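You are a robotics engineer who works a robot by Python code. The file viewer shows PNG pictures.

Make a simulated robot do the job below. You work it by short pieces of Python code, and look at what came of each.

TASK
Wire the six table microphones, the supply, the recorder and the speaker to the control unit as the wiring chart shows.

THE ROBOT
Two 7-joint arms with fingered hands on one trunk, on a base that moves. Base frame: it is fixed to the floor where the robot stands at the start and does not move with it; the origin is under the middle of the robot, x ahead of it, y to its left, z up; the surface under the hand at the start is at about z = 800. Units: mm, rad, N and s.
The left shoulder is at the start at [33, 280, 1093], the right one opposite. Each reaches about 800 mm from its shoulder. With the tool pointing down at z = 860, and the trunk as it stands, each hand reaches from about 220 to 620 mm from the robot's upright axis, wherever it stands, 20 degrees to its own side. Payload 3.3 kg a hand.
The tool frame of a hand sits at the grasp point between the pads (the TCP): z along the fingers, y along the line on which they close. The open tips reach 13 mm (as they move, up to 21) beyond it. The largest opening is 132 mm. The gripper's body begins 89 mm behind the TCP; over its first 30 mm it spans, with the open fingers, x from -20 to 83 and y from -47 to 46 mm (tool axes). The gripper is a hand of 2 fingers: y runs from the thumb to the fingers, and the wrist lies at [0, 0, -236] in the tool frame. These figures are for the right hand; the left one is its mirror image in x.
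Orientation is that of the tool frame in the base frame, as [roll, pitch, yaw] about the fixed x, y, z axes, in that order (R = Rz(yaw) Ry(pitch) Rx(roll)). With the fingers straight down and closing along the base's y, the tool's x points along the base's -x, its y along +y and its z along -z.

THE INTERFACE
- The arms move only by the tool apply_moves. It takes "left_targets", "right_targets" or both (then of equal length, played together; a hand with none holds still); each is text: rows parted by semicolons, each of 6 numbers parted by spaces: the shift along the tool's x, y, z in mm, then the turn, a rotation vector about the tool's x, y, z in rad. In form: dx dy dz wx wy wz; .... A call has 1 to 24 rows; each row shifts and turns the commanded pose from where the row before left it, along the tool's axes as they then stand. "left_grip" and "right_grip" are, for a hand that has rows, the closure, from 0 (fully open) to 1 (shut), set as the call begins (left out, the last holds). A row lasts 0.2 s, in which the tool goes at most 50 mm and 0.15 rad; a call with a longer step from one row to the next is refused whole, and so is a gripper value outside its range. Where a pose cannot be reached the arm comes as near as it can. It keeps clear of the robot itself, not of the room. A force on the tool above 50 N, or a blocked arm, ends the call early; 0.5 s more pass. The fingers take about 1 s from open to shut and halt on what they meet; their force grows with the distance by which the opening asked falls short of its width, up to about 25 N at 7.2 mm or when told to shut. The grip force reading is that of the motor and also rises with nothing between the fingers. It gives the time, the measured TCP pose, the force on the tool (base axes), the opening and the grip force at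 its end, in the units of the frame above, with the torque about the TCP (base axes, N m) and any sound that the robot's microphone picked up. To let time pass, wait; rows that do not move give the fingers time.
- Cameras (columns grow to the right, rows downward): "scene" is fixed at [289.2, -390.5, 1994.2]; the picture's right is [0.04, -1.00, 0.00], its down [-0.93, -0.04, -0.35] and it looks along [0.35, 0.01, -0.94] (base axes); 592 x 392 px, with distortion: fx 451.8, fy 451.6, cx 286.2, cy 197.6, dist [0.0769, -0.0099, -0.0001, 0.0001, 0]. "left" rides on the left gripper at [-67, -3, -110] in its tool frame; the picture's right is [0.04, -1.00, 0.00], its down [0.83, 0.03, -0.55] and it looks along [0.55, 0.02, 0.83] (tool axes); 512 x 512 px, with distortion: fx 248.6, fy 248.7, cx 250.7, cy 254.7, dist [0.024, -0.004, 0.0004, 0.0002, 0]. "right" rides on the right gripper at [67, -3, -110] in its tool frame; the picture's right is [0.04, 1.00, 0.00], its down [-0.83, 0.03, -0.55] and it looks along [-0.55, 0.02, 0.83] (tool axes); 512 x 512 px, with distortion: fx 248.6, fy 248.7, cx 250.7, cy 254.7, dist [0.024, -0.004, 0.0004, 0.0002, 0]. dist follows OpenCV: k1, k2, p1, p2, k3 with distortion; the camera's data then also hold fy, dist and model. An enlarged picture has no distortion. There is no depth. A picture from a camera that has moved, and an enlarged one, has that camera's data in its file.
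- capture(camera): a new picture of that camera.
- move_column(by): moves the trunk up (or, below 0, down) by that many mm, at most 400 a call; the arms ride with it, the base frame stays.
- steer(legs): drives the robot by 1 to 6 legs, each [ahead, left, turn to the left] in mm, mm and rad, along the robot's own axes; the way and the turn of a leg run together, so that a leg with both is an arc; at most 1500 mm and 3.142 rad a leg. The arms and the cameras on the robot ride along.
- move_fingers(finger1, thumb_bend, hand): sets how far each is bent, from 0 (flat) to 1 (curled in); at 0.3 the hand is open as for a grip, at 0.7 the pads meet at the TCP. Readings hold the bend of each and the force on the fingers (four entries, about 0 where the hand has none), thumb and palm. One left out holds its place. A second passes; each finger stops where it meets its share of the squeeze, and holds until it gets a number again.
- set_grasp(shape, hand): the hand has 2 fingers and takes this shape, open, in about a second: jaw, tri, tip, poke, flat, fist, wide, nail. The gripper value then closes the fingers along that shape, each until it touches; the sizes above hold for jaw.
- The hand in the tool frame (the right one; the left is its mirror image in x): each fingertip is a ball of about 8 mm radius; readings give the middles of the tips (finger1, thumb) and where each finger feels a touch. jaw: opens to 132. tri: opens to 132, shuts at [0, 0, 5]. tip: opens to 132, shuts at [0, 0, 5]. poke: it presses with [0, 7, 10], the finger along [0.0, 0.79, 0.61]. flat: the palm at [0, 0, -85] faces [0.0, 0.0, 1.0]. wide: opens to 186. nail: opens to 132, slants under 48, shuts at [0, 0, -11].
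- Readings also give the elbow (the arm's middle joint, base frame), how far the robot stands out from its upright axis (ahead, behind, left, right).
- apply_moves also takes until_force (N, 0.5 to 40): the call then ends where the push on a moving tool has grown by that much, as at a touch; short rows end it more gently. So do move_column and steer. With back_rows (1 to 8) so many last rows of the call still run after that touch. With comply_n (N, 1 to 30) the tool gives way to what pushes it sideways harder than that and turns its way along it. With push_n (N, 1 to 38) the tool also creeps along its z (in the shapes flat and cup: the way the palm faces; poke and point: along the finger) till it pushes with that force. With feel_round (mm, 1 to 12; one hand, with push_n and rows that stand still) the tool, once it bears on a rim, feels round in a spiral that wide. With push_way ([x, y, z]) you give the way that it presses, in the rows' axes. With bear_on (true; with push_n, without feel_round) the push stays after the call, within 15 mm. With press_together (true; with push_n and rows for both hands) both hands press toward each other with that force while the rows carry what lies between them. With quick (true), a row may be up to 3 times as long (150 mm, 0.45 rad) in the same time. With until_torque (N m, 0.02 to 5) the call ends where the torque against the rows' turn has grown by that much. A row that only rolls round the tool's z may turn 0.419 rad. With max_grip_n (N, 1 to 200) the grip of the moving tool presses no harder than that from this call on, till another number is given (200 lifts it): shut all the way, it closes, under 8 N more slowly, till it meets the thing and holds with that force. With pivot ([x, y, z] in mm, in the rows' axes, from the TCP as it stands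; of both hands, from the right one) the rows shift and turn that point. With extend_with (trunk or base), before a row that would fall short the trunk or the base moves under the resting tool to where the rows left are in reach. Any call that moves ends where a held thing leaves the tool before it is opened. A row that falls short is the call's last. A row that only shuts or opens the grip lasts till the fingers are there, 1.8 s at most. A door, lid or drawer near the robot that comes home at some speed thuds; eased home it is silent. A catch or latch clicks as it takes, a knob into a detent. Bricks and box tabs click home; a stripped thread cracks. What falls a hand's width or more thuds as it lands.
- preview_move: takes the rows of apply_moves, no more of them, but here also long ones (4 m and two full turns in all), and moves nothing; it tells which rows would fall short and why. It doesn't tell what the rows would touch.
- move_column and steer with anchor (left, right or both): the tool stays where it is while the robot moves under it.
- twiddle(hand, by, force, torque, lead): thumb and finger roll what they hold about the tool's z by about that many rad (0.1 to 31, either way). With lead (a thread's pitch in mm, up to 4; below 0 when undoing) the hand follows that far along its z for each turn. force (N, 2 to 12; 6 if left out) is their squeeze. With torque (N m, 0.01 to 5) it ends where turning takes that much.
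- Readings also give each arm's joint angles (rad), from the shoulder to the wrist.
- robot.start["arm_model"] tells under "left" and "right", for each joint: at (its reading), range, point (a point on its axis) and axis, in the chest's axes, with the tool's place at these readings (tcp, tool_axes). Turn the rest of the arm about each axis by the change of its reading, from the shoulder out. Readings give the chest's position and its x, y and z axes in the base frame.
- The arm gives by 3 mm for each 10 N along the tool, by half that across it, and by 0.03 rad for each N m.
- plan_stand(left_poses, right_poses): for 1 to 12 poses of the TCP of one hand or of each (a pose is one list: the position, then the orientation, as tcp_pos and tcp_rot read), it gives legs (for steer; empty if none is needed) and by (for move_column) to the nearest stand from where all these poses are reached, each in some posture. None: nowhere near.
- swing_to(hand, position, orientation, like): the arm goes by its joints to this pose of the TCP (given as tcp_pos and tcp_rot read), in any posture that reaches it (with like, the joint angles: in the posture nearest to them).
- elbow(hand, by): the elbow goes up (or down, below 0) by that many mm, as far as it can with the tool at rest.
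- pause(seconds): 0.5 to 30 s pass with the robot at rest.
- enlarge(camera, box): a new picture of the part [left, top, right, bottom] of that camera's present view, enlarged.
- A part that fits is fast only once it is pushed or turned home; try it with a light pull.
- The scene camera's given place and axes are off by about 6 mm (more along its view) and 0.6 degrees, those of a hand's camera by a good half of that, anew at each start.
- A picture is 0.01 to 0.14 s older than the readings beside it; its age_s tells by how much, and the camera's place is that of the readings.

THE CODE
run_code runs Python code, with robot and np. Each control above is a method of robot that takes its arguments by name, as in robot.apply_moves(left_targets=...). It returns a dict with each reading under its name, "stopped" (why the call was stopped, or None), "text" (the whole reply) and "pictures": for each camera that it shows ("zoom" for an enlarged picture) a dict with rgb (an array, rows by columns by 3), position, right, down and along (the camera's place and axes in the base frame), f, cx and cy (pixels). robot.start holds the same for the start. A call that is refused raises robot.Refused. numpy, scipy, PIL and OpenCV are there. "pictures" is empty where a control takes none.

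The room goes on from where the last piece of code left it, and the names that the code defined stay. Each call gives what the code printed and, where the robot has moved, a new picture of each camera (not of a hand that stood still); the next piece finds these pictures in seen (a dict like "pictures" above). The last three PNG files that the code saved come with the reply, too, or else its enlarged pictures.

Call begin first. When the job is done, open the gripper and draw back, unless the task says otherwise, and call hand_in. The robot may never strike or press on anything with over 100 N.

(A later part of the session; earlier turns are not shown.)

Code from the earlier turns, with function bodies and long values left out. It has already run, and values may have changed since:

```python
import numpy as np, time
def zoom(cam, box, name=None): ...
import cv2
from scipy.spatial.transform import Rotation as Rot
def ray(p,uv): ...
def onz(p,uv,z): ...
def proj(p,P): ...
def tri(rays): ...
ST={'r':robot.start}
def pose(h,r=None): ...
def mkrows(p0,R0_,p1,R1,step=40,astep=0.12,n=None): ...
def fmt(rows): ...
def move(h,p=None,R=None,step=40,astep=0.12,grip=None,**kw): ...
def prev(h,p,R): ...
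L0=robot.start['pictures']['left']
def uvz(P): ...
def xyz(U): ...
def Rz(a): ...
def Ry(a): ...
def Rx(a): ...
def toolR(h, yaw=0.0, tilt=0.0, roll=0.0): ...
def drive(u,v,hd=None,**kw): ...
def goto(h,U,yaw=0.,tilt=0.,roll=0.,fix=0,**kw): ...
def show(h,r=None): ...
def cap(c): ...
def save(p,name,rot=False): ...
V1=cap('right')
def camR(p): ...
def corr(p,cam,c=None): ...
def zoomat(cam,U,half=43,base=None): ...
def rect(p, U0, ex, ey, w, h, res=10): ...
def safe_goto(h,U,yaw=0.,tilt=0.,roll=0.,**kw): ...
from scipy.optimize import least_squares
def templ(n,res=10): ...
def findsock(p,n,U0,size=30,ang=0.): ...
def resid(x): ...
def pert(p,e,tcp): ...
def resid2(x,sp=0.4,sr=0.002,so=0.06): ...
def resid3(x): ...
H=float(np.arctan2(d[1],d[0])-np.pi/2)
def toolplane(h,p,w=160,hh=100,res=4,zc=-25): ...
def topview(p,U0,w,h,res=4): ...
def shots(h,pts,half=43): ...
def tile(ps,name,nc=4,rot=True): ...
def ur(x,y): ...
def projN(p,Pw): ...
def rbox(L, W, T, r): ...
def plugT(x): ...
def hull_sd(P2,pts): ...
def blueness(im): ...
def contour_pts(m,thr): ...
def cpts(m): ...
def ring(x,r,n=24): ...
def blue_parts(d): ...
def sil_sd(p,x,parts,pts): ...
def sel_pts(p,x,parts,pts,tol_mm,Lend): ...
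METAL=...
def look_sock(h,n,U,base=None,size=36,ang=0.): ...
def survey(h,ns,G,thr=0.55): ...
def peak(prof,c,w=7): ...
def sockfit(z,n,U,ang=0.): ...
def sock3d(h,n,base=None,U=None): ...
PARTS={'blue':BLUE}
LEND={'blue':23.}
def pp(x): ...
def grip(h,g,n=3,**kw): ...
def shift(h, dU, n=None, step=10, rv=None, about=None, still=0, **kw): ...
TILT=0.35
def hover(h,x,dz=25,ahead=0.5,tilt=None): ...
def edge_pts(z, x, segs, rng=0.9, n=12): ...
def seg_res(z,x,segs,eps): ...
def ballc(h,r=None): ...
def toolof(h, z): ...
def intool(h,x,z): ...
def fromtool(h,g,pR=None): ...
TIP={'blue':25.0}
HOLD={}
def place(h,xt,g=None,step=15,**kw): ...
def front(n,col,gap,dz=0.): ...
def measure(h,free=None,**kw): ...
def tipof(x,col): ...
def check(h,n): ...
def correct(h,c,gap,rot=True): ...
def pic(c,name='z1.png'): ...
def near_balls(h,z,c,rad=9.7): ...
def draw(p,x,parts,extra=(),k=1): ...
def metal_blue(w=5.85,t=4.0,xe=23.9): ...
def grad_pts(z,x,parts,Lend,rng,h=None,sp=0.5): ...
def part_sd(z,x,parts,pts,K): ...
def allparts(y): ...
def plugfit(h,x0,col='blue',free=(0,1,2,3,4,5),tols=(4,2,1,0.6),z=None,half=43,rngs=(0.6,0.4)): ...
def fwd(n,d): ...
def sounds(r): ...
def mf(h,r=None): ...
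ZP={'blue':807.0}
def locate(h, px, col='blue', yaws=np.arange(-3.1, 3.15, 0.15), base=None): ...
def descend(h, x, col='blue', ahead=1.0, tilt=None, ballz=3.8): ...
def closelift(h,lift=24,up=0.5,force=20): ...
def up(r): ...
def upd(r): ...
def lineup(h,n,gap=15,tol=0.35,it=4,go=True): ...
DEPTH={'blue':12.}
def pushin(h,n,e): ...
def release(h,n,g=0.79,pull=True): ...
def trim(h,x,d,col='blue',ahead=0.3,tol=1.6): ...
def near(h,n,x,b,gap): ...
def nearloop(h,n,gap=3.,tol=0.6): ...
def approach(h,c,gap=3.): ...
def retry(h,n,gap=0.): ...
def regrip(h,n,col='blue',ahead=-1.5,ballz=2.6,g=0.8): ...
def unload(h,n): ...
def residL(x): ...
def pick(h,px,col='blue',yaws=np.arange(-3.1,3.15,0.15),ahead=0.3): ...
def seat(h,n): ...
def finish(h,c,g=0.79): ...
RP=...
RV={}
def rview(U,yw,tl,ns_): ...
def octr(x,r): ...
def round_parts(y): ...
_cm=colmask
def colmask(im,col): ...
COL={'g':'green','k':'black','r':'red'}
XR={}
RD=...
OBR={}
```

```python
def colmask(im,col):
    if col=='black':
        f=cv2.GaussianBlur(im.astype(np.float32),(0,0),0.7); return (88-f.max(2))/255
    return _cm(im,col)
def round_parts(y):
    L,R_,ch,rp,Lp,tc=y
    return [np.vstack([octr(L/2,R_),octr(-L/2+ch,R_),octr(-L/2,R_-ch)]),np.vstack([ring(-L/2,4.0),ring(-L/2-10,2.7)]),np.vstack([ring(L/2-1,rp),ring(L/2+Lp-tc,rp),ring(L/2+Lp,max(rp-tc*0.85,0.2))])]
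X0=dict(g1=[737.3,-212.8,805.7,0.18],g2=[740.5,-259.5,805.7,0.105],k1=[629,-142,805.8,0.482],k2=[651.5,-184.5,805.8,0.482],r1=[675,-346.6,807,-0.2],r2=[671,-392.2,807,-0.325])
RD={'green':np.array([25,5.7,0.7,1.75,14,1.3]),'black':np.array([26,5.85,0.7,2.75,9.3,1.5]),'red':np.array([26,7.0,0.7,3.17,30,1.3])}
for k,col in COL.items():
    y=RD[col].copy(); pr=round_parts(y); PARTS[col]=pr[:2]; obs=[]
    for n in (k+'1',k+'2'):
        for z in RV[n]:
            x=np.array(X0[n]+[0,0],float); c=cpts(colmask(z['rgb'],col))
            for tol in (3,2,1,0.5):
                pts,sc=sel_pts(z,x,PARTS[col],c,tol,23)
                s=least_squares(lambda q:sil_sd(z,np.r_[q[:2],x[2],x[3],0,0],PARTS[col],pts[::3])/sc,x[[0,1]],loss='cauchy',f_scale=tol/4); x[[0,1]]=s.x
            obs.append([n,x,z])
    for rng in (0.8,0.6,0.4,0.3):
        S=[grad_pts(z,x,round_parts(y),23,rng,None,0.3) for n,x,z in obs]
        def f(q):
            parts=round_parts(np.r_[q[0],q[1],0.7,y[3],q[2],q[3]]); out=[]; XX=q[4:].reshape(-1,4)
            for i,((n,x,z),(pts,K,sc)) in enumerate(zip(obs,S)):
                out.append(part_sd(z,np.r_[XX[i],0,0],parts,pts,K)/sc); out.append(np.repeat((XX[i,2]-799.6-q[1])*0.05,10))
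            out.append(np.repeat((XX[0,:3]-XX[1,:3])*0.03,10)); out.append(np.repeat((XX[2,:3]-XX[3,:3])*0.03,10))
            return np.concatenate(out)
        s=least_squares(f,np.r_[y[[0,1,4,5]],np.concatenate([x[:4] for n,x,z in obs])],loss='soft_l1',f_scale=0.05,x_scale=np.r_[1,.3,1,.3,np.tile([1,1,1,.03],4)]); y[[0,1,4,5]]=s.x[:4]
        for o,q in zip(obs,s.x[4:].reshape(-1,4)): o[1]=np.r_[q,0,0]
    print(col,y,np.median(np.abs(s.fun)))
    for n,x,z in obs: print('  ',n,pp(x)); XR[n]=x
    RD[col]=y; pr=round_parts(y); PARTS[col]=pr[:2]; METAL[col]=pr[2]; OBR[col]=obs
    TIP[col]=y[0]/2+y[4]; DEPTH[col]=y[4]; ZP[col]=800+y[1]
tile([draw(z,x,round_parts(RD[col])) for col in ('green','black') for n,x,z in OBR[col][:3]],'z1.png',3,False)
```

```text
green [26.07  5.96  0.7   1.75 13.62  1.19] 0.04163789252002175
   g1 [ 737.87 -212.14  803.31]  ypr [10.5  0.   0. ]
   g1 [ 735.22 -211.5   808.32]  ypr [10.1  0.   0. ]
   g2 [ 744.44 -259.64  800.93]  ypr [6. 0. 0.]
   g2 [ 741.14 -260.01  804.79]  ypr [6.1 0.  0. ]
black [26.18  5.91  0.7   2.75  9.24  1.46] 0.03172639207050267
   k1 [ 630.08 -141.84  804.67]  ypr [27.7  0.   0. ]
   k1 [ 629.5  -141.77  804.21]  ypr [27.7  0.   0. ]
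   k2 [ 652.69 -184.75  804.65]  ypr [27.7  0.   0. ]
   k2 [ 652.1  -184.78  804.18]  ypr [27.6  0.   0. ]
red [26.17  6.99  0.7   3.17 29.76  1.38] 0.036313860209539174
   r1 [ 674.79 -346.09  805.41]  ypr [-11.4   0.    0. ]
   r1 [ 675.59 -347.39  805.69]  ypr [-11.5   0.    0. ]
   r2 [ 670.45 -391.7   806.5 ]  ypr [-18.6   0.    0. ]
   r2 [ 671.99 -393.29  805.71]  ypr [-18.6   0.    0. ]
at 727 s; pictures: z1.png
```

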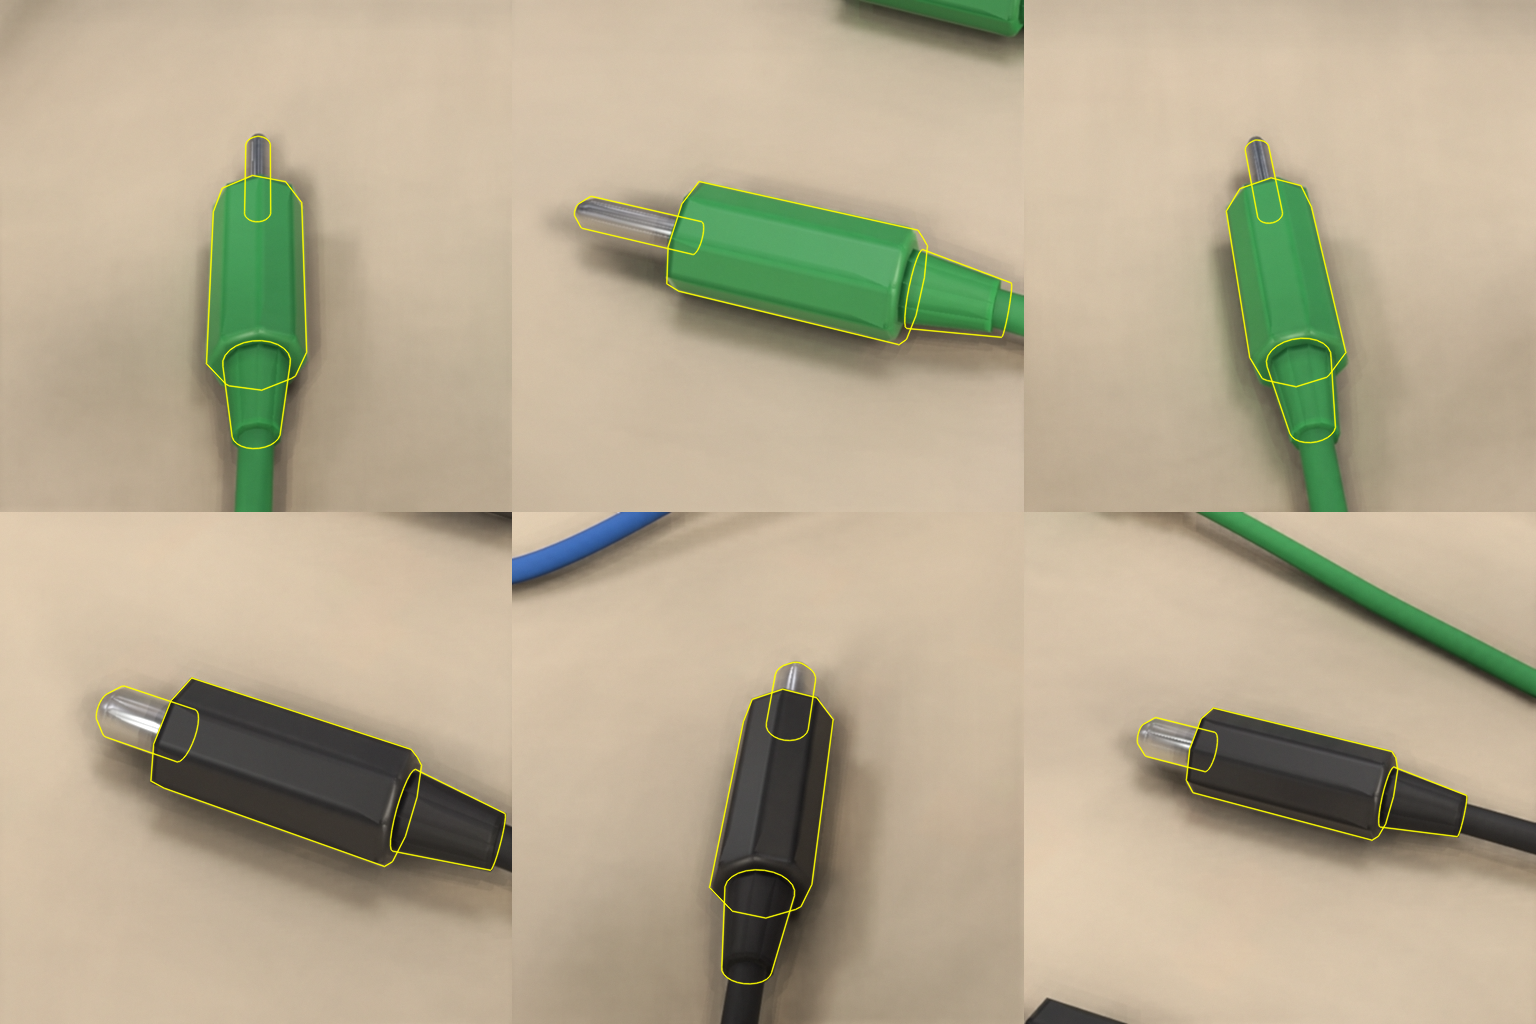

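```python
RD={'green':np.array([26,5.85,0.7,1.75,13.8,1.3]),'black':np.array([26,5.85,0.7,2.75,9.2,1.5]),'red':np.array([26,6.95,0.7,3.17,29.7,1.3])}
for col,y in RD.items():
    pr=round_parts(y); PARTS[col]=pr[:2]; METAL[col]=pr[2]; TIP[col]=13+y[4]; DEPTH[col]=y[4]; ZP[col]=799.8+y[1]*0.96
def rfit(h,x0,col,z=None,free=(0,1,2,3,4,5),sig=(30,30,30,1,1,1),tols=(3,1.5,0.8),rngs=(0.6,0.4),rolls=None,half=50,usepin=True):
    x0=np.array(x0,float); free=list(free); sig=np.array(sig,float); sc_=np.array([1,1,1,.03,.03,.1])
    if z is None: z=corr(zoomat(h,x0[:3]+(TIP[col]-23)/2*np.array([np.cos(x0[3]),np.sin(x0[3]),0]),half),h)
    parts=PARTS[col]; ap=parts+([METAL[col]] if usepin else [])
    def solve(x,res,fs,fr):
        def f(y):
            xx=x.copy(); xx[fr]=y; d=(xx-x0)/sig; d[5]=0
            return np.r_[res(xx),np.repeat(d*0.02,25)]
        s=least_squares(f,x[fr],loss='cauchy',f_scale=fs,x_scale=sc_[fr]); x=x.copy(); x[fr]=s.x; return x,s
    x=x0.copy()
    if tols:
        c=cpts(colmask(z['rgb'],col)); c=c[~near_balls(h,z,c,9.0)]
        for tol in tols:
            pts,sc=sel_pts(z,x,parts,c,tol,23); pts=pts[::2]
            x,s=solve(x,lambda xx:sil_sd(z,xx,parts,pts)/sc,tol/4,[i for i in free if i in(0,1,3)])
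    best=None
    for ro in ((np.radians([-15,0,15]) if rolls is None else rolls) if 5 in free else [x[5]]):
        x1=x.copy(); x1[5]=ro
        for rng in rngs:
            pts,K,sc=grad_pts(z,x1,ap,23,rng,h,0.25)
            x1,s=solve(x1,lambda xx:part_sd(z,xx,ap,pts,K)/sc,0.06,free)
        e=np.abs(s.fun[:len(pts)]); q=(e<0.08).sum()
        if best is None or q>best[0]: best=(q,x1,float(np.median(e)),pts)
    z['pts']=best[3]
    return best[1],best[2],len(best[3]),z
for n in ('g1','g2'):
    for z in RV[n]:
        x,e,nn,_=rfit('left',X0[n]+[0,0],'green',z=z); print(n,pp(x),round(e,3),nn)
def rdraw(z,x,col,k=1): return draw(z,x,PARTS[col],[METAL[col]],k)
def tipsrel(h,x,z):
    p,R=toolof(h,z); t=np.array(ST['r'][h+'_fingertips']).mean(0); B=uvz(p+R@np.array([0,t[1],t[2]])); return B,Rz(-x[3])@(B-x[:3])
def rdescend(h,x,col,ahead=-1.):
    for dz in (14,3):
        x,e,n,z=rfit(h,np.r_[x[:2],ZP[col],x[3],0,x[5]],col,free=(0,1,2,3,5),sig=(30,30,1,1,1,1))
        B,d=tipsrel(h,x,z); p,R=toolof(h,z)
        T=np.array([x[0]+ahead*np.cos(x[3]),x[1]+ahead*np.sin(x[3]),x[2]+810.6-ZP[col]+dz])
        ty=Rz(-H)@R[:,1]*(1 if h=='right' else -1); dyaw=(x[3]-np.arctan2(-ty[0],ty[1])+np.pi)%(2*np.pi)-np.pi
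        print(' plug',pp(x),'res %.3f n %d'%(e,n),'to go',T-B,'dyaw %.1f'%np.degrees(dyaw))
        r=shift(h,T-B,rv=[0,0,dyaw],step=6,still=2)
        if r.get('stopped'): return None
    for i in range(3):
        r=shift(h,[0,0,-7],step=0.7,until_force=2.5)
        x,e,n,z=rfit(h,np.r_[x[:2],ZP[col],x[3],0,x[5]],col,free=(0,1,2,3,5),sig=(30,30,1,1,1,1))
        B,d=tipsrel(h,x,z); print(' tips from plug middle (ahead,left,up)',d,'res %.3f'%e,'touch',r.get(h+'_touch'))
        if (abs(d[0]-ahead)<1.8 and abs(d[1])<1.5) or i==2: break
        shift(h,[0,0,2.5],n=1); shift(h,Rz(x[3])@[ahead-d[0],-d[1],0],n=1,still=2)
    HOLD[h]=dict(col=col,g=intool(h,x,z)); save(rdraw(z,x,col),'z1.png')
    return x,z,d
r=safe_goto('left',[720,-290,880],-0.3,TILT); r=grip('left',0.82)
x=np.array(X0['g2']+[0,0.13]); r=hover('left',x,dz=45); r=hover('left',x); r=upd(robot.pause(seconds=0.5)); print(r['left_opening'])
x,z,d=rdescend('left',x,'green')
```

```text
g1 [ 736.67 -212.56  804.52]  ypr [10.4  0.8  9.7] 0.028 293
g1 [ 736.38 -212.17  806.97]  ypr [ 8.9 -2.6 12.9] 0.036 363
g2 [ 739.52 -259.27  805.84]  ypr [6.3 0.  5.7] 0.021 293
g2 [ 740.28 -258.1   806.95]  ypr [ 4.1 -2.1  4.7] 0.021 378
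24.8
 plug [ 740.43 -259.14  807.09]  ypr [6.1 0.  5.2] res 0.041 n 281 to go [-3.34  0.85 -9.86] dyaw 0.4
 plug [ 739.34 -259.46  807.05]  ypr [6.1 0.  5.2] res 0.065 n 266 to go [ 0.72  0.41 -8.46] dyaw 0.0
STOPPED: stopped in row 10 (left hand): the force on the tool changed by as much as was asked; the 
 tips from plug middle (ahead,left,up) [0.29 0.68 3.98] res 0.068 touch [[-5.2, 17.7, 14.6], None]
at 738 s; pictures: scene, left, z1.png
```

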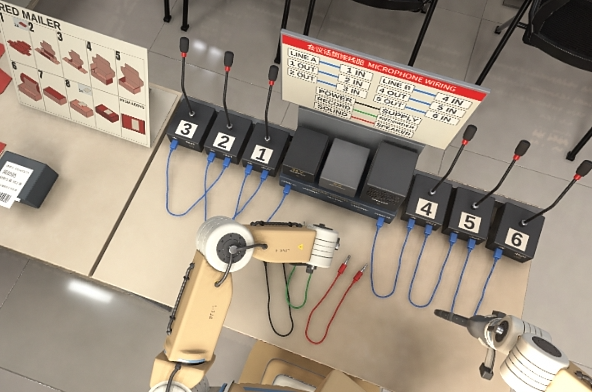

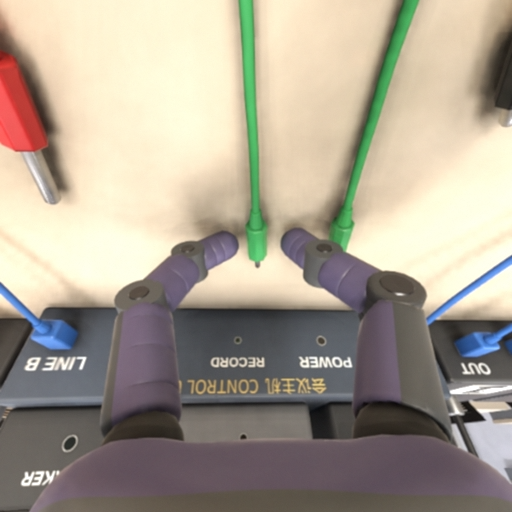

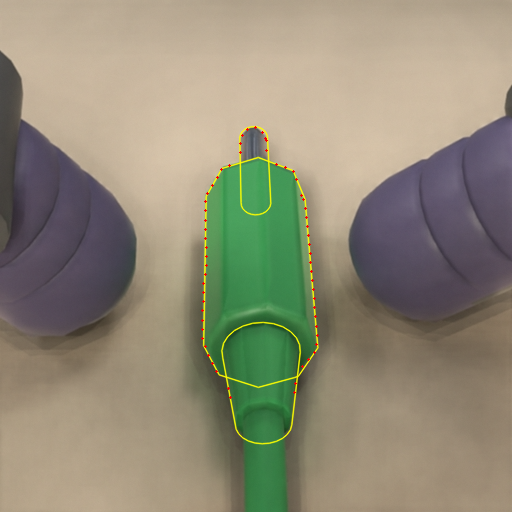

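```python
obs=[[n,np.array(X0[n]+[0,ro]),zz] for n,ro in (('g1',0.2),('g2',0.1)) for zz in RV[n]]+[['now',np.r_[x[:2],805.7,x[3],0,0.1],z]]
y=RD['green'].copy(); y[0]=25.3
for o in obs:
    c_=cpts(colmask(o[2]['rgb'],'green')); xx=o[1]
    for tol in (3,2,1,0.5):
        pts,sc=sel_pts(o[2],xx,round_parts(y)[:2],c_,tol,23)
        s=least_squares(lambda q:sil_sd(o[2],np.r_[q[:2],xx[2:]],round_parts(y)[:2],pts[::3])/sc,xx[:2],loss='cauchy',f_scale=tol/4); xx[:2]=s.x
for rng in (0.9,0.7,0.5,0.35):
    S=[grad_pts(zz,xx,round_parts(y),25,rng,None,0.3) for n,xx,zz in obs]
    def f(q):
        parts=round_parts(np.r_[q[0],q[1],0.7,1.75,q[2],q[3]]); out=[]; XX=q[4:].reshape(-1,5)
        for i,((n,xx,zz),(pts,K,sc)) in enumerate(zip(obs,S)):
            out.append(part_sd(zz,np.r_[XX[i,:4],0,XX[i,4]],parts,pts,K)/sc); out.append(np.repeat((XX[i,2]-799.6-q[1])*0.05,30))
        return np.concatenate(out)
    s=least_squares(f,np.r_[y[[0,1,4,5]],np.concatenate([xx[[0,1,2,3,5]] for n,xx,zz in obs])],loss='soft_l1',f_scale=0.05,x_scale=np.r_[1,.3,1,.3,np.tile([1,1,1,.03,.1],5)]); y[[0,1,4,5]]=s.x[:4]
    for o,q in zip(obs,s.x[4:].reshape(-1,5)): o[1]=np.r_[q[:4],0,q[4]]
print(y,np.median(np.abs(s.fun)))
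for o in obs: print(o[0],pp(o[1]))
RD['green']=y; pr=round_parts(y); PARTS['green']=pr[:2]; METAL['green']=pr[2]; TIP['green']=y[0]/2+y[4]; DEPTH['green']=y[4]
tile([draw(zz,xx,pr) for n,xx,zz in obs],'z2.png',3,False)
x=obs[-1][1]; HOLD['left']=dict(col='green',g=intool('left',x,z)); print(tipsrel('left',x,z))
def rmeasure(h,sig=(1.5,1.5,1.5,0.2,0.2,1),tols=(3,1.5,0.8),**kw):
    col=HOLD[h]['col']; b=cap(h); bc=corr(b,h)
    x0=fromtool(h,HOLD[h]['g'],toolof(h,bc))
    z=corr(zoomat(h,x0[:3]+(TIP[col]-20)/2*np.array([np.cos(x0[3]),np.sin(x0[3]),0]),55 if col=='red' else 43,base=b),h); x0=fromtool(h,HOLD[h]['g'],toolof(h,z))
    x,e,n,z=rfit(h,x0,col,z=z,sig=sig,tols=tols,**kw)
    HOLD[h]['g']=intool(h,x,z)
    print('plug',pp(x),'res %.3f n %d'%(e,n),'tips rel',tipsrel(h,x,z)[1])
    return x,z,b
def rcloselift(h,lift=24,force=12,**kw):
    col=HOLD[h]['col']
    r=grip(h,1.0,n=8,max_grip_n=force); print(r[h+'_opening'],r[h+'_finger forces'],r.get(h+'_touch')); x,z,b=rmeasure(h,**kw); a=rdraw(z,x,col)
    r=shift(h,[0,0,lift],step=4,still=3); show(h); print(r[h+'_fingertips'],r[h+'_finger forces'],r.get(h+'_touch'))
    x,z,b=rmeasure(h,**kw); save(np.hstack([a,rdraw(z,x,col)]),'z1.png')
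    return x
x=rcloselift('left')
```

```text
[25.7   5.97  0.7   1.75 13.72  1.24] 0.027620528911640338
g1 [ 736.5  -212.67  804.88]  ypr [10.4  0.  19.1]
g1 [ 737.37 -213.38  804.63]  ypr [10.4  0.  11.2]
g2 [ 739.52 -259.3   805.72]  ypr [6.2 0.  9. ]
g2 [ 740.73 -259.14  805.82]  ypr [ 6.1  0.  10.8]
now [ 738.89 -259.93  805.24]  ypr [6.1 0.  6.7]
(array([ 738.03, -259.37,  810.06]), array([-0.79,  0.64,  4.82]))
7.2 [5.3, 0.0, 0.0, 0.1, 5.2, 0.1] [[-0.9, 5.5, 7.0], [-0.8, -5.5, 6.7]]
plug [ 739.19 -258.85  806.71]  ypr [ 6.1 -0.3  5.3] res 0.023 n 137 tips rel [ 1.   -1.57  4.4 ]
STOPPED: stopped in row 5 (left hand): the held thing left the tool; the commanded pose is now the 
left uvz [ 735.21 -259.56  825.7 ] yaw,roll,tilt deg [ 6.06  0.25 19.54] F [-0.92 -0.4  -0.9 ] open 0.2 gf 6.3 q [2.063, 0.134, -2.126, 1.628, -1.061, 0.049, 1.576]
[[0.2, 6.3, 4.7], [0.4, -6.3, 4.2]] [0.0, 0.0, 0.1, 0.0, 0.1, 0.0] None
plug [ 730.67 -260.72  818.15]  ypr [ 3.  17.6  0.4] res 0.036 n 102 tips rel [ 7.59 -0.19  3.09]
at 742 s; pictures: scene, left, z2.png, z1.png
```

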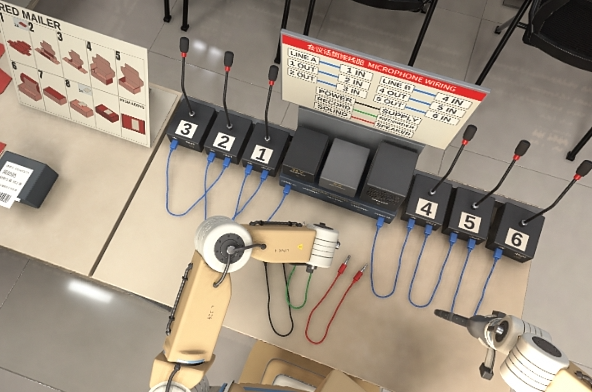

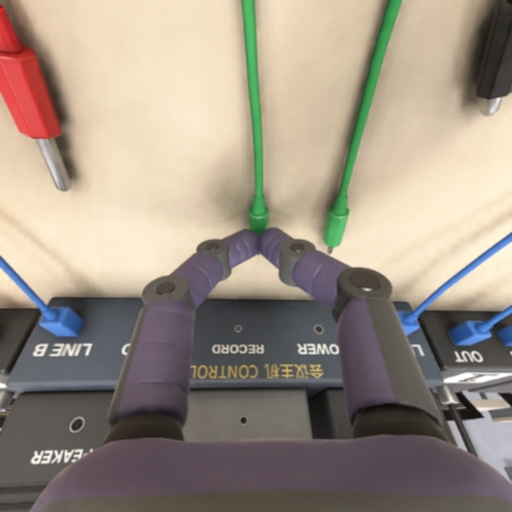

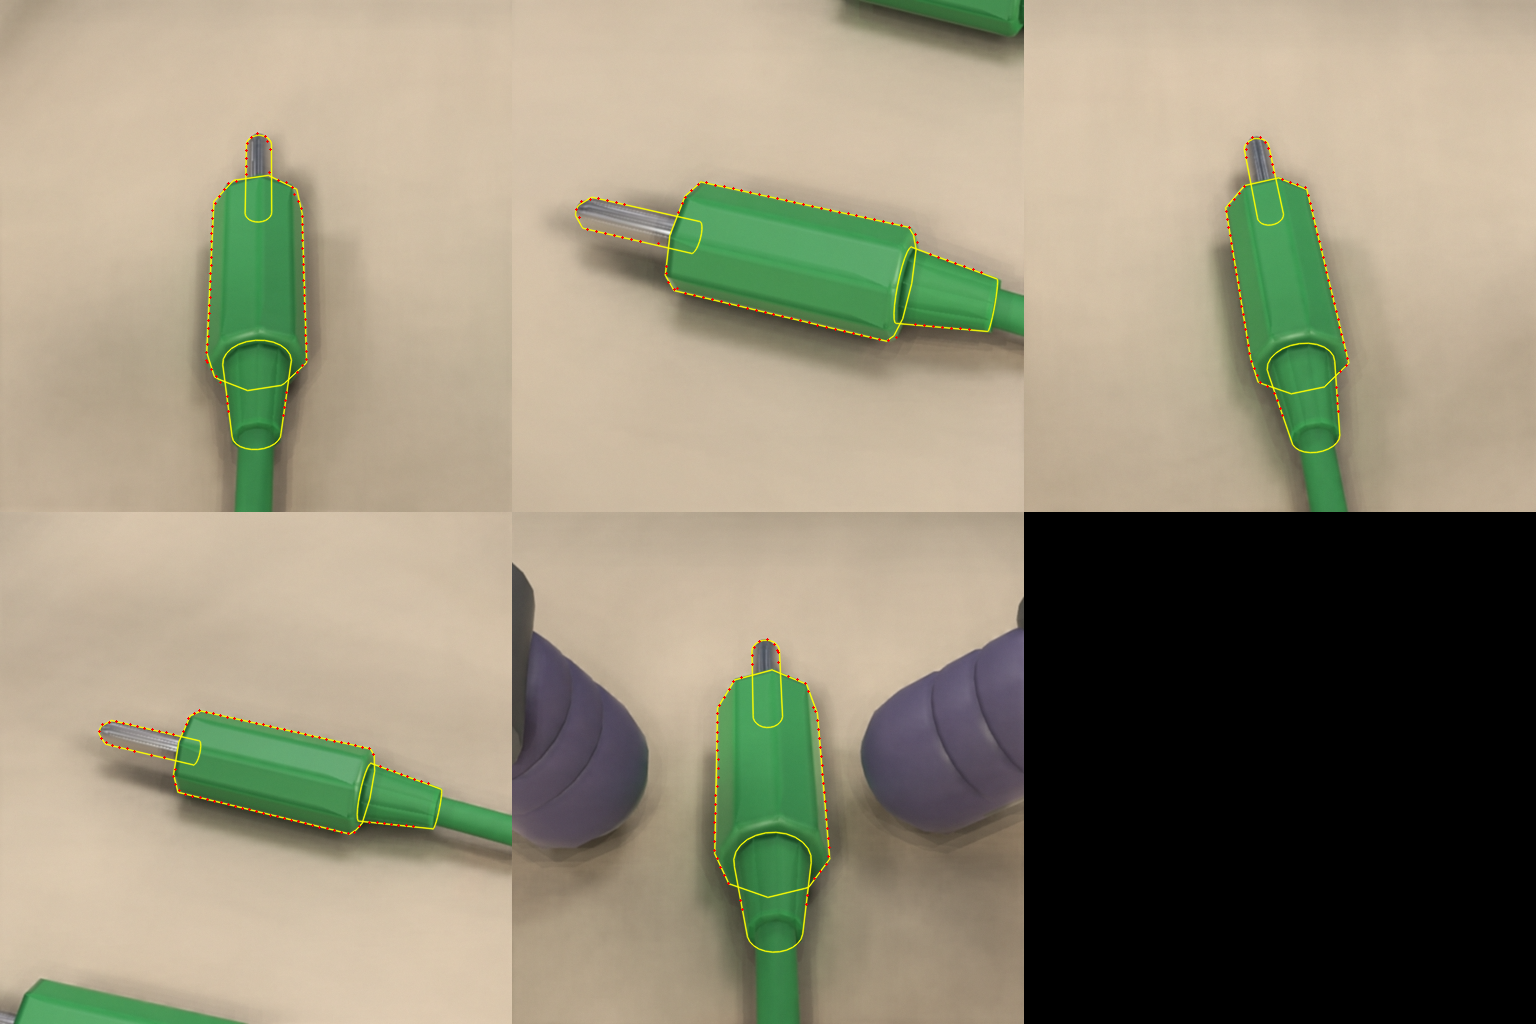

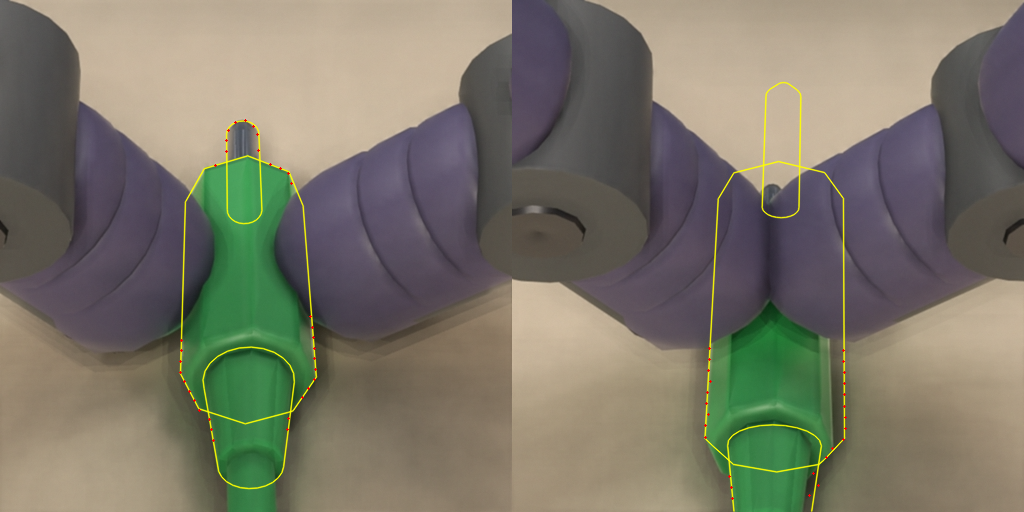

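```python
r=shift('left',[0,0,12],step=6); r=grip('left',0.82); r=shift('left',[0,0,25],step=10,still=2)
def P6(h,U,yaw=0.,tilt=0.): return list(map(float,np.r_[xyz(U),Rot.from_matrix(toolR(h,yaw,tilt)).as_euler('xyz')]))
for U in ([832,-267,820],[842,-262,884],[832,-197,820],[842,-152,884]):
    print(U,prev('left',xyz(U),toolR('left'))[:300])
ps=robot.plan_stand(left_poses=[P6('left',U) for U in ([832,-267,820],[842,-262,884],[832,-197,820],[842,-152,884],[740,-280,800])]); print(ps['text'])
# the speaker's top front corners, from two earlier views and the scene camera
zs=zoom('scene',[350,130,430,215]); save(zs,'z1.png')
bc=corr(V1,'right')
save(rect(corr(cap('right'),'right'),[850,-330,900],[0,-1,0],[0,0,-1],300,240,3),'z2.png')
save(rect(zs,[850,-330,900],[0,-1,0],[0,0,-1],300,240,3),'z3.png')
```

```text
[832, -267, 820] left hand would fall short: row 2 (row 2: joint 3 at its end (1 is at the shoulder); short by 29.0 mm and 0.105 rad; no clear posture reaches the last pose from here; it does with the base 100.0 mm ahead and 0.0 to the left; it does with the tool turned by [-0.087, -0.244, 0.0] rad about the base ax
[842, -262, 884] left hand would fall short: row 2 (row 2: joint 3 at its end (1 is at the shoulder); short by 36.0 mm and 0.122 rad; no clear posture reaches the last pose from here; it does with the base 100.0 mm ahead and 0.0 to the left; it does with the tool turned by [-0.157, -0.506, 0.0] rad about the base ax
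[832, -197, 820] left hand would fall short: row 2 (row 2: joint 3 at its end (1 is at the shoulder); short by 28.0 mm and 0.087 rad; another posture of the arm reaches the last pose; with extend_with the robot looks for a place from which the rows are in reach)
left fingertips at the last pose, as now bent (base fr
[842, -152, 884] left hand would fall short: row 2 (row 2: joint 3 at its end (1 is at the shoulder); short by 42.0 mm and 0.087 rad; no clear posture reaches the last pose from here; it does with the base 100.0 mm ahead and 0.0 to the left; it does with the tool turned by [-0.087, -0.244, 0.0] rad about the base ax
legs: [[75.0, 0.0, 0.0], [0.0, 0.0, -0.262]]
by: 0.0
at 745 s; pictures: scene, left, z1.png, z2.png, z3.png
```

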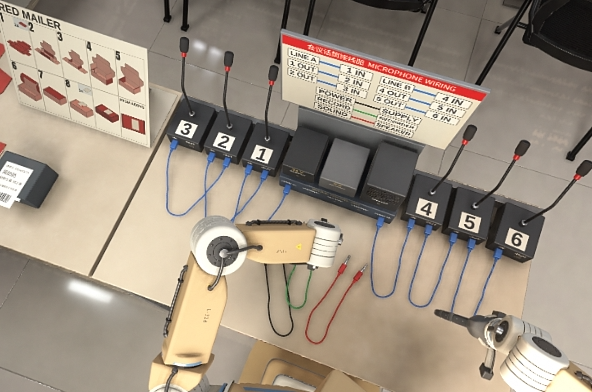

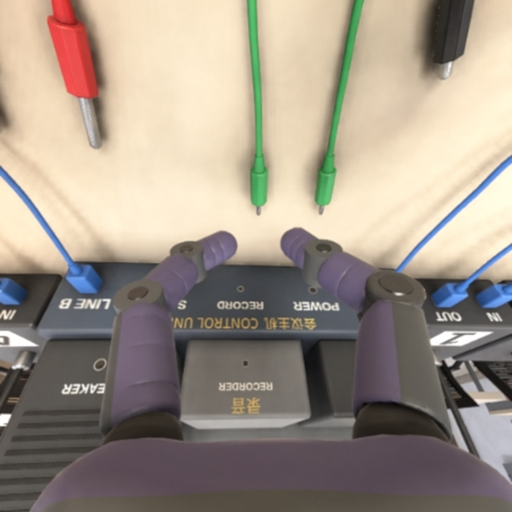

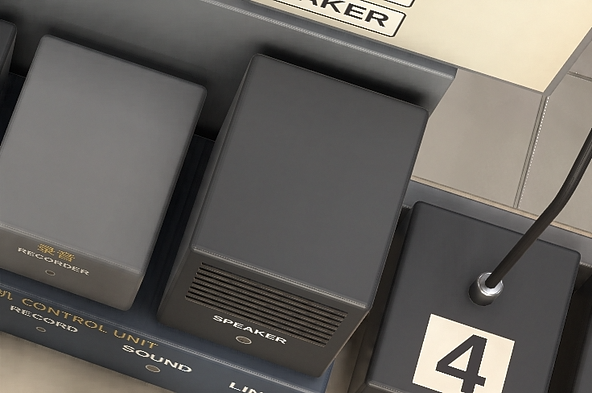

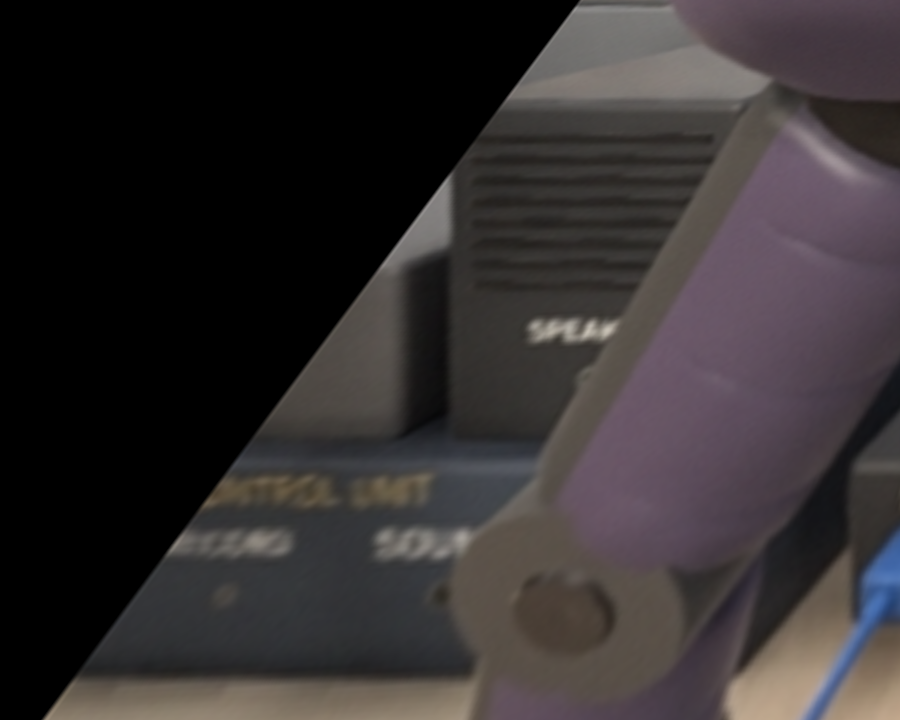

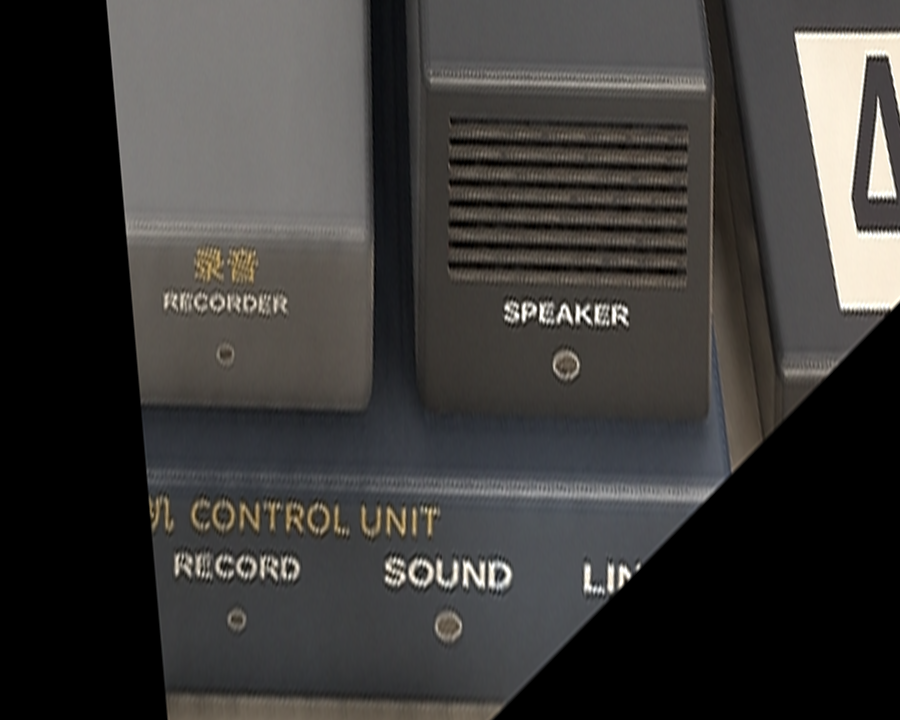

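```python
for uv in [(300,348),(400,338),(253,362)]:
    o,d_=ray(corr(L0,'left'),uv); print([ (o+d_*(xx-o[0])/d_[0]).round(0).tolist() for xx in (100,140,180)])
r=safe_goto('left',[640,-200,900],0,0.1)
r=drive(228,-400,H-0.45)
show('left'); show('right'); print(ST['r']['chest position'],ST['r']['left_elbow'])
for U in ([832,-267,820],[842,-262,884],[832,-197,820],[842,-152,884],[740,-280,800],[650,-184,800],[675,-347,800],[832,-338,820],[840,-378,884]):
    print(U,prev('left',xyz(U),toolR('left'))[:200].split('\n')[0])
```

```text
[[100.0, 134.0, 872.0], [140.0, 141.0, 901.0], [180.0, 148.0, 930.0]]
[[100.0, -23.0, 858.0], [140.0, 3.0, 888.0], [180.0, 29.0, 919.0]]
[[100.0, 206.0, 894.0], [140.0, 204.0, 920.0], [180.0, 203.0, 946.0]]
robot at [ 229.07 -402.91] -0.744
left uvz [ 673.89 -386.96  900.2 ] yaw,roll,tilt deg [-25.32  -0.09   5.61] F [ 1.13 -0.58 -0.9 ] open 24.0 gf 0.1 q [2.293, 0.424, -2.025, 1.93, -1.197, 0.4, 1.457]
right uvz [ 466.25 -781.76  960.8 ] yaw,roll,tilt deg [-25.08  -0.15  11.17] F [0.7  0.44 0.6 ] open 132.0 gf 0.1 q [2.508, 0.593, -2.002, 2.114, -1.262, 0.454, 1.471]
[104.6, -463.9, 1089.6] [538.8, -351.6, 1246.7]
[832, -267, 820] every row is in reach
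[842, -262, 884] every row is in reach
[832, -197, 820] every row is in reach
[842, -152, 884] every row is in reach
[740, -280, 800] every row is in reach
[650, -184, 800] every row is in reach
[675, -347, 800] every row is in reach
[832, -338, 820] every row is in reach
[840, -378, 884] left hand would fall short: row 2 (row 2: joint 3 at its end (1 is at the shoulder); short by 4.0 mm and 0.0 rad; another posture of the arm reaches the last pose; with extend_with the robot looks for
at 748 s; pictures: scene, right, left
```

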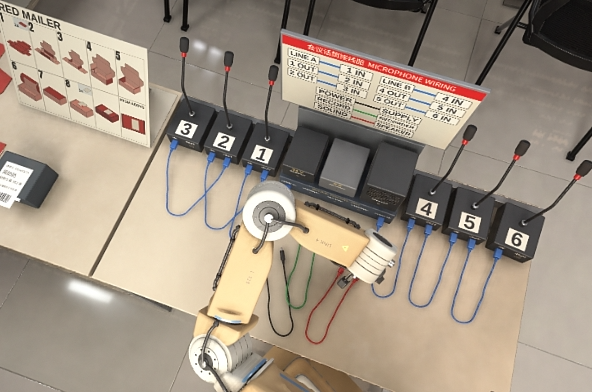

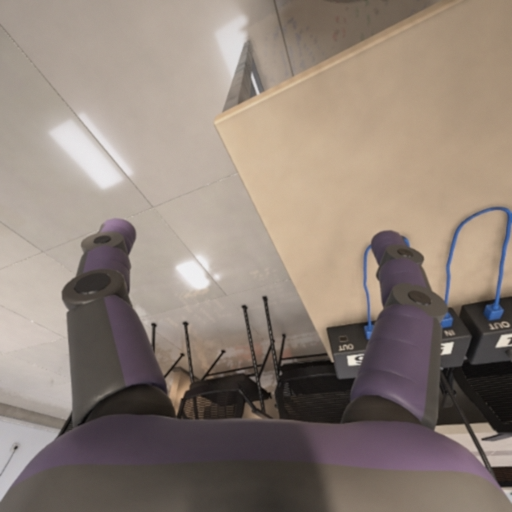

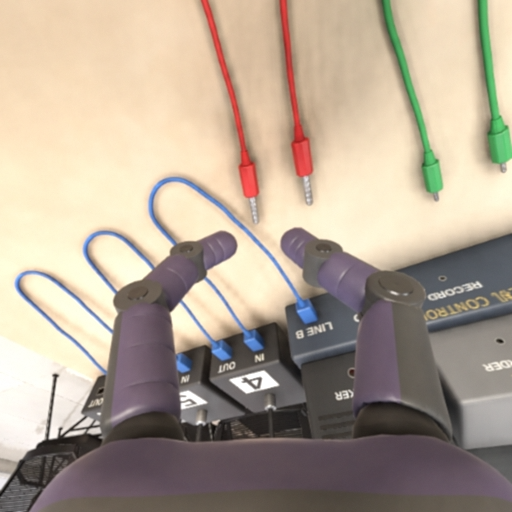

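```python
def rlocate(h,U,col,yaws):
    b=cap(h); bc=corr(b,h)
    U=uvz(onz(bc,U,ZP[col])) if len(U)==2 else np.array(U,float)
    z=corr(zoomat(h,U,60,base=b),h); ms=(colmask(z['rgb'],col)>0)[::4,::4]; best=[]
    def score(x):
        P,R=plugT(x); im=np.zeros(ms.shape,np.uint8); im2=im.copy()
        for q in PARTS[col]: cv2.fillConvexPoly(im,np.round(cv2.convexHull((projN(z,P+q@R.T)/4).astype(np.float32))*16).astype(np.int32),1,8,4)
        cv2.fillConvexPoly(im2,np.round(cv2.convexHull((projN(z,P+METAL[col]@R.T)/4).astype(np.float32))*16).astype(np.int32),1,8,4)
        return (2*(ms&(im>0)).sum()-im.sum()-(ms&(im2>0)&(im==0)).sum())/max(im.sum(),1)
    for a in yaws:
        for du in range(-8,9,2):
            for dv in range(-8,9,2):
                x=np.array([U[0]+du,U[1]+dv,ZP[col],a,0,0]); best.append((score(x),x))
    sc,x=max(best,key=lambda t:t[0])
    x,e,n,z=rfit(h,x,col,z=z,free=(0,1,3,5))
    print('located',pp(x),'score %.2f res %.3f n %d'%(sc,e,n)); return x,z
r=safe_goto('left',[720,-262,870],0.1,0.1); r=upd(robot.pause(seconds=0.5))
x,z=rlocate('left',[738,-260,806],'green',np.arange(-0.2,0.4,0.1))
r=hover('left',x,tilt=0.0); r=upd(robot.pause(seconds=0.5))
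x,z,d=rdescend('left',x,'green')
r=grip('left',1.0,n=8,max_grip_n=4); print(r['left_opening'],r['left_finger forces'],r.get('left_touch'),mf('left'))
r=shift('left',[0,0,0.7],n=1)
r=shift('left',[5,-30,0],step=3,still=2); print(r['left_opening'],r['left_finger forces'],r.get('left_touch'),mf('left'))
save(zoomat('left',ballc('left')),'z2.png',True)
```

```text
located [ 739.14 -257.39  805.42]  ypr [  4.8   0.  -12. ] score 0.78 res 0.035 n 306
 plug [ 737.68 -259.41  805.97]  ypr [  4.7   0.  -12.7] res 0.032 n 347 to go [-3.79 -0.62 -9.37] dyaw -0.2
 plug [ 737.74 -258.14  806.01]  ypr [4.8 0.  6.4] res 0.029 n 348 to go [ -0.6   -0.39 -11.16] dyaw -0.2
STOPPED: stopped in row 10 (left hand): the force on the tool changed by as much as was asked; the 
 tips from plug middle (ahead,left,up) [-2.94 -1.37  3.5 ] res 0.033 touch [[0.1, 18.2, 14.1], [0.1, -22.0, 14.2]]
STOPPED: stopped in row 6 (left hand): the force on the tool changed by as much as was asked; the c
 tips from plug middle (ahead,left,up) [-0.5   1.35  3.06] res 0.033 touch [[0.2, 19.5, 13.8], None]
5.9 [4.4, 0.0, 0.1, 0.0, 4.7, 0.1] [[-0.1, 5.1, 6.5], [0.3, -6.0, 7.8]] [ 0.09 -0.32  1.74]
5.4 [3.7, 0.0, 0.0, 0.0, 3.7, 0.1] [[-0.1, 6.1, 7.0], [0.7, -4.9, 6.1]] [ 0.01  0.09 -0.43]
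at 765 s; pictures: scene, left, z1.png, z2.png
```

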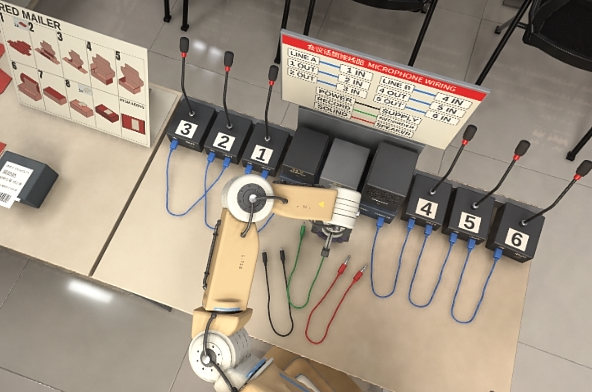

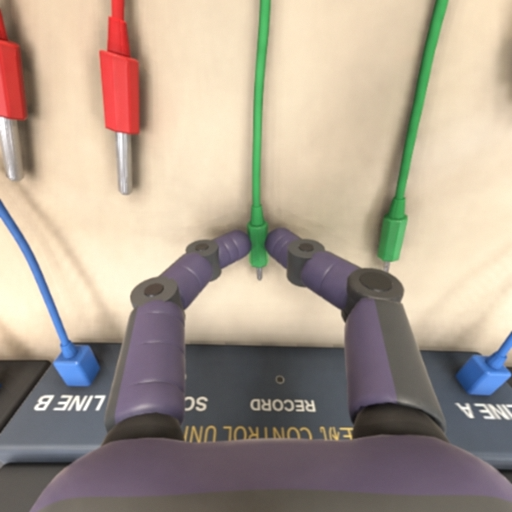

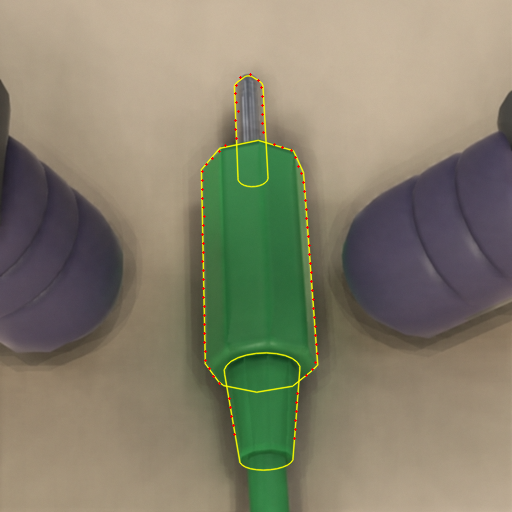

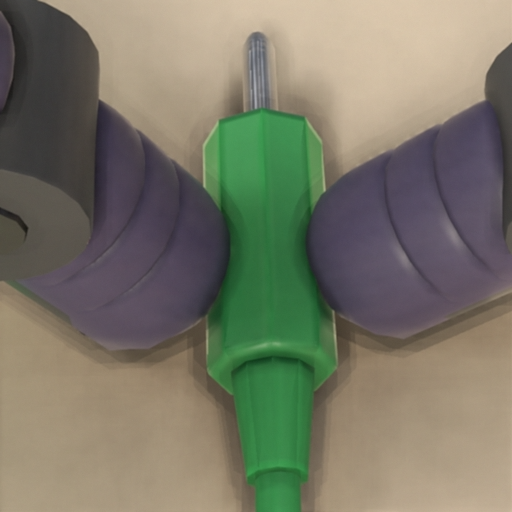

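```python
r=grip('left',0.84); r=shift('left',[-10,0,45],step=8)
r=upd(robot.set_grasp(shape='nail',hand='left')); r=grip('left',0.83,n=6); r=upd(robot.pause(seconds=1.0)); print(r['left_opening'],r['left_fingertips'])
save(toolplane('left',zoom('left',[110,130,400,420]),w=140,hh=70,res=6,zc=-15),'z2.png')
x,z=rlocate('left',[743,-288,806],'green',np.arange(-0.2,0.4,0.1))
def ndescend(h,x,col,ahead=-1.,ballz=809.3):
    for dz in (16,3):
        x,e,n,z=rfit(h,np.r_[x[:2],ZP[col],x[3],0,x[5]],col,free=(0,1,2,3,5),sig=(30,30,1,1,1,1))
        B,d=tipsrel(h,x,z); p,R=toolof(h,z)
        T=np.array([x[0]+ahead*np.cos(x[3]),x[1]+ahead*np.sin(x[3]),x[2]+ballz-ZP[col]+dz])
        ty=Rz(-H)@R[:,1]*(1 if h=='right' else -1); dyaw=(x[3]-np.arctan2(-ty[0],ty[1])+np.pi)%(2*np.pi)-np.pi
        print(' plug',pp(x),'res %.3f n %d'%(e,n),'to go',T-B,'dyaw %.1f'%np.degrees(dyaw))
        r=shift(h,T-B,rv=[0,0,dyaw],step=4,still=2,until_force=3)
        if r.get('stopped'): break
    for i in range(3):
        if not r.get('stopped') or i>0: r=shift(h,[0,0,-8],step=0.7,until_force=2.5)
        x,e,n,z=rfit(h,np.r_[x[:2],ZP[col],x[3],0,x[5]],col,free=(0,1,2,3,5),sig=(30,30,1,1,1,1))
        B,d=tipsrel(h,x,z); print(' tips from plug middle (ahead,left,up)',d,'res %.3f'%e,'touch',r.get(h+'_touch'),r[h+'_finger forces'])
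        if (abs(d[0]-ahead)<1.8 and abs(d[1])<1.5) or i==2: break
        shift(h,[0,0,2.5],n=1); shift(h,Rz(x[3])@[ahead-d[0],-d[1],0],n=1,still=2)
    HOLD[h]=dict(col=col,g=intool(h,x,z)); save(rdraw(z,x,col),'z1.png')
    return x,z,d
r=safe_goto('left',[x[0]-2,x[1],825],x[3],0.0); r=upd(robot.pause(seconds=0.5)); show('left')
x,z,d=ndescend('left',x,'green',ahead=-2)
```

```text
22.3 [[0.7, 19.1, -11.2], [0.2, -20.7, -11.5]]
located [ 742.29 -287.42  805.42]  ypr [  2.6   0.  -12.2] score 0.81 res 0.030 n 316
left uvz [ 742.5  -288.31  822.9 ] yaw,roll,tilt deg [ 3.05  0.03 -0.06] F [-0.09  0.29  0.8 ] open 22.3 gf 0.0 q [2.101, 0.658, -2.178, 1.733, -1.208, 0.309, 1.504]
 plug [ 742.75 -286.44  805.69]  ypr [ 2.4  0.  13.4] res 0.019 n 324 to go [-1.49  1.48 -9.74] dyaw -0.5
 plug [ 742.89 -287.07  806.3 ]  ypr [ 2.4  0.  -7.8] res 0.051 n 310 to go [  0.51  -0.84 -12.83] dyaw -0.0
STOPPED: stopped in row 9 (left hand): the force on the tool changed by as much as was asked; the c
 tips from plug middle (ahead,left,up) [-2.96 -0.38  2.79] res 0.070 touch [[1.2, 18.0, -2.8], [0.6, -19.3, -3.3]] [1.3, 0.0, 0.0, 0.0, 0.6, 0.1]
at 779 s; pictures: scene, left, z2.png, z1.png
```

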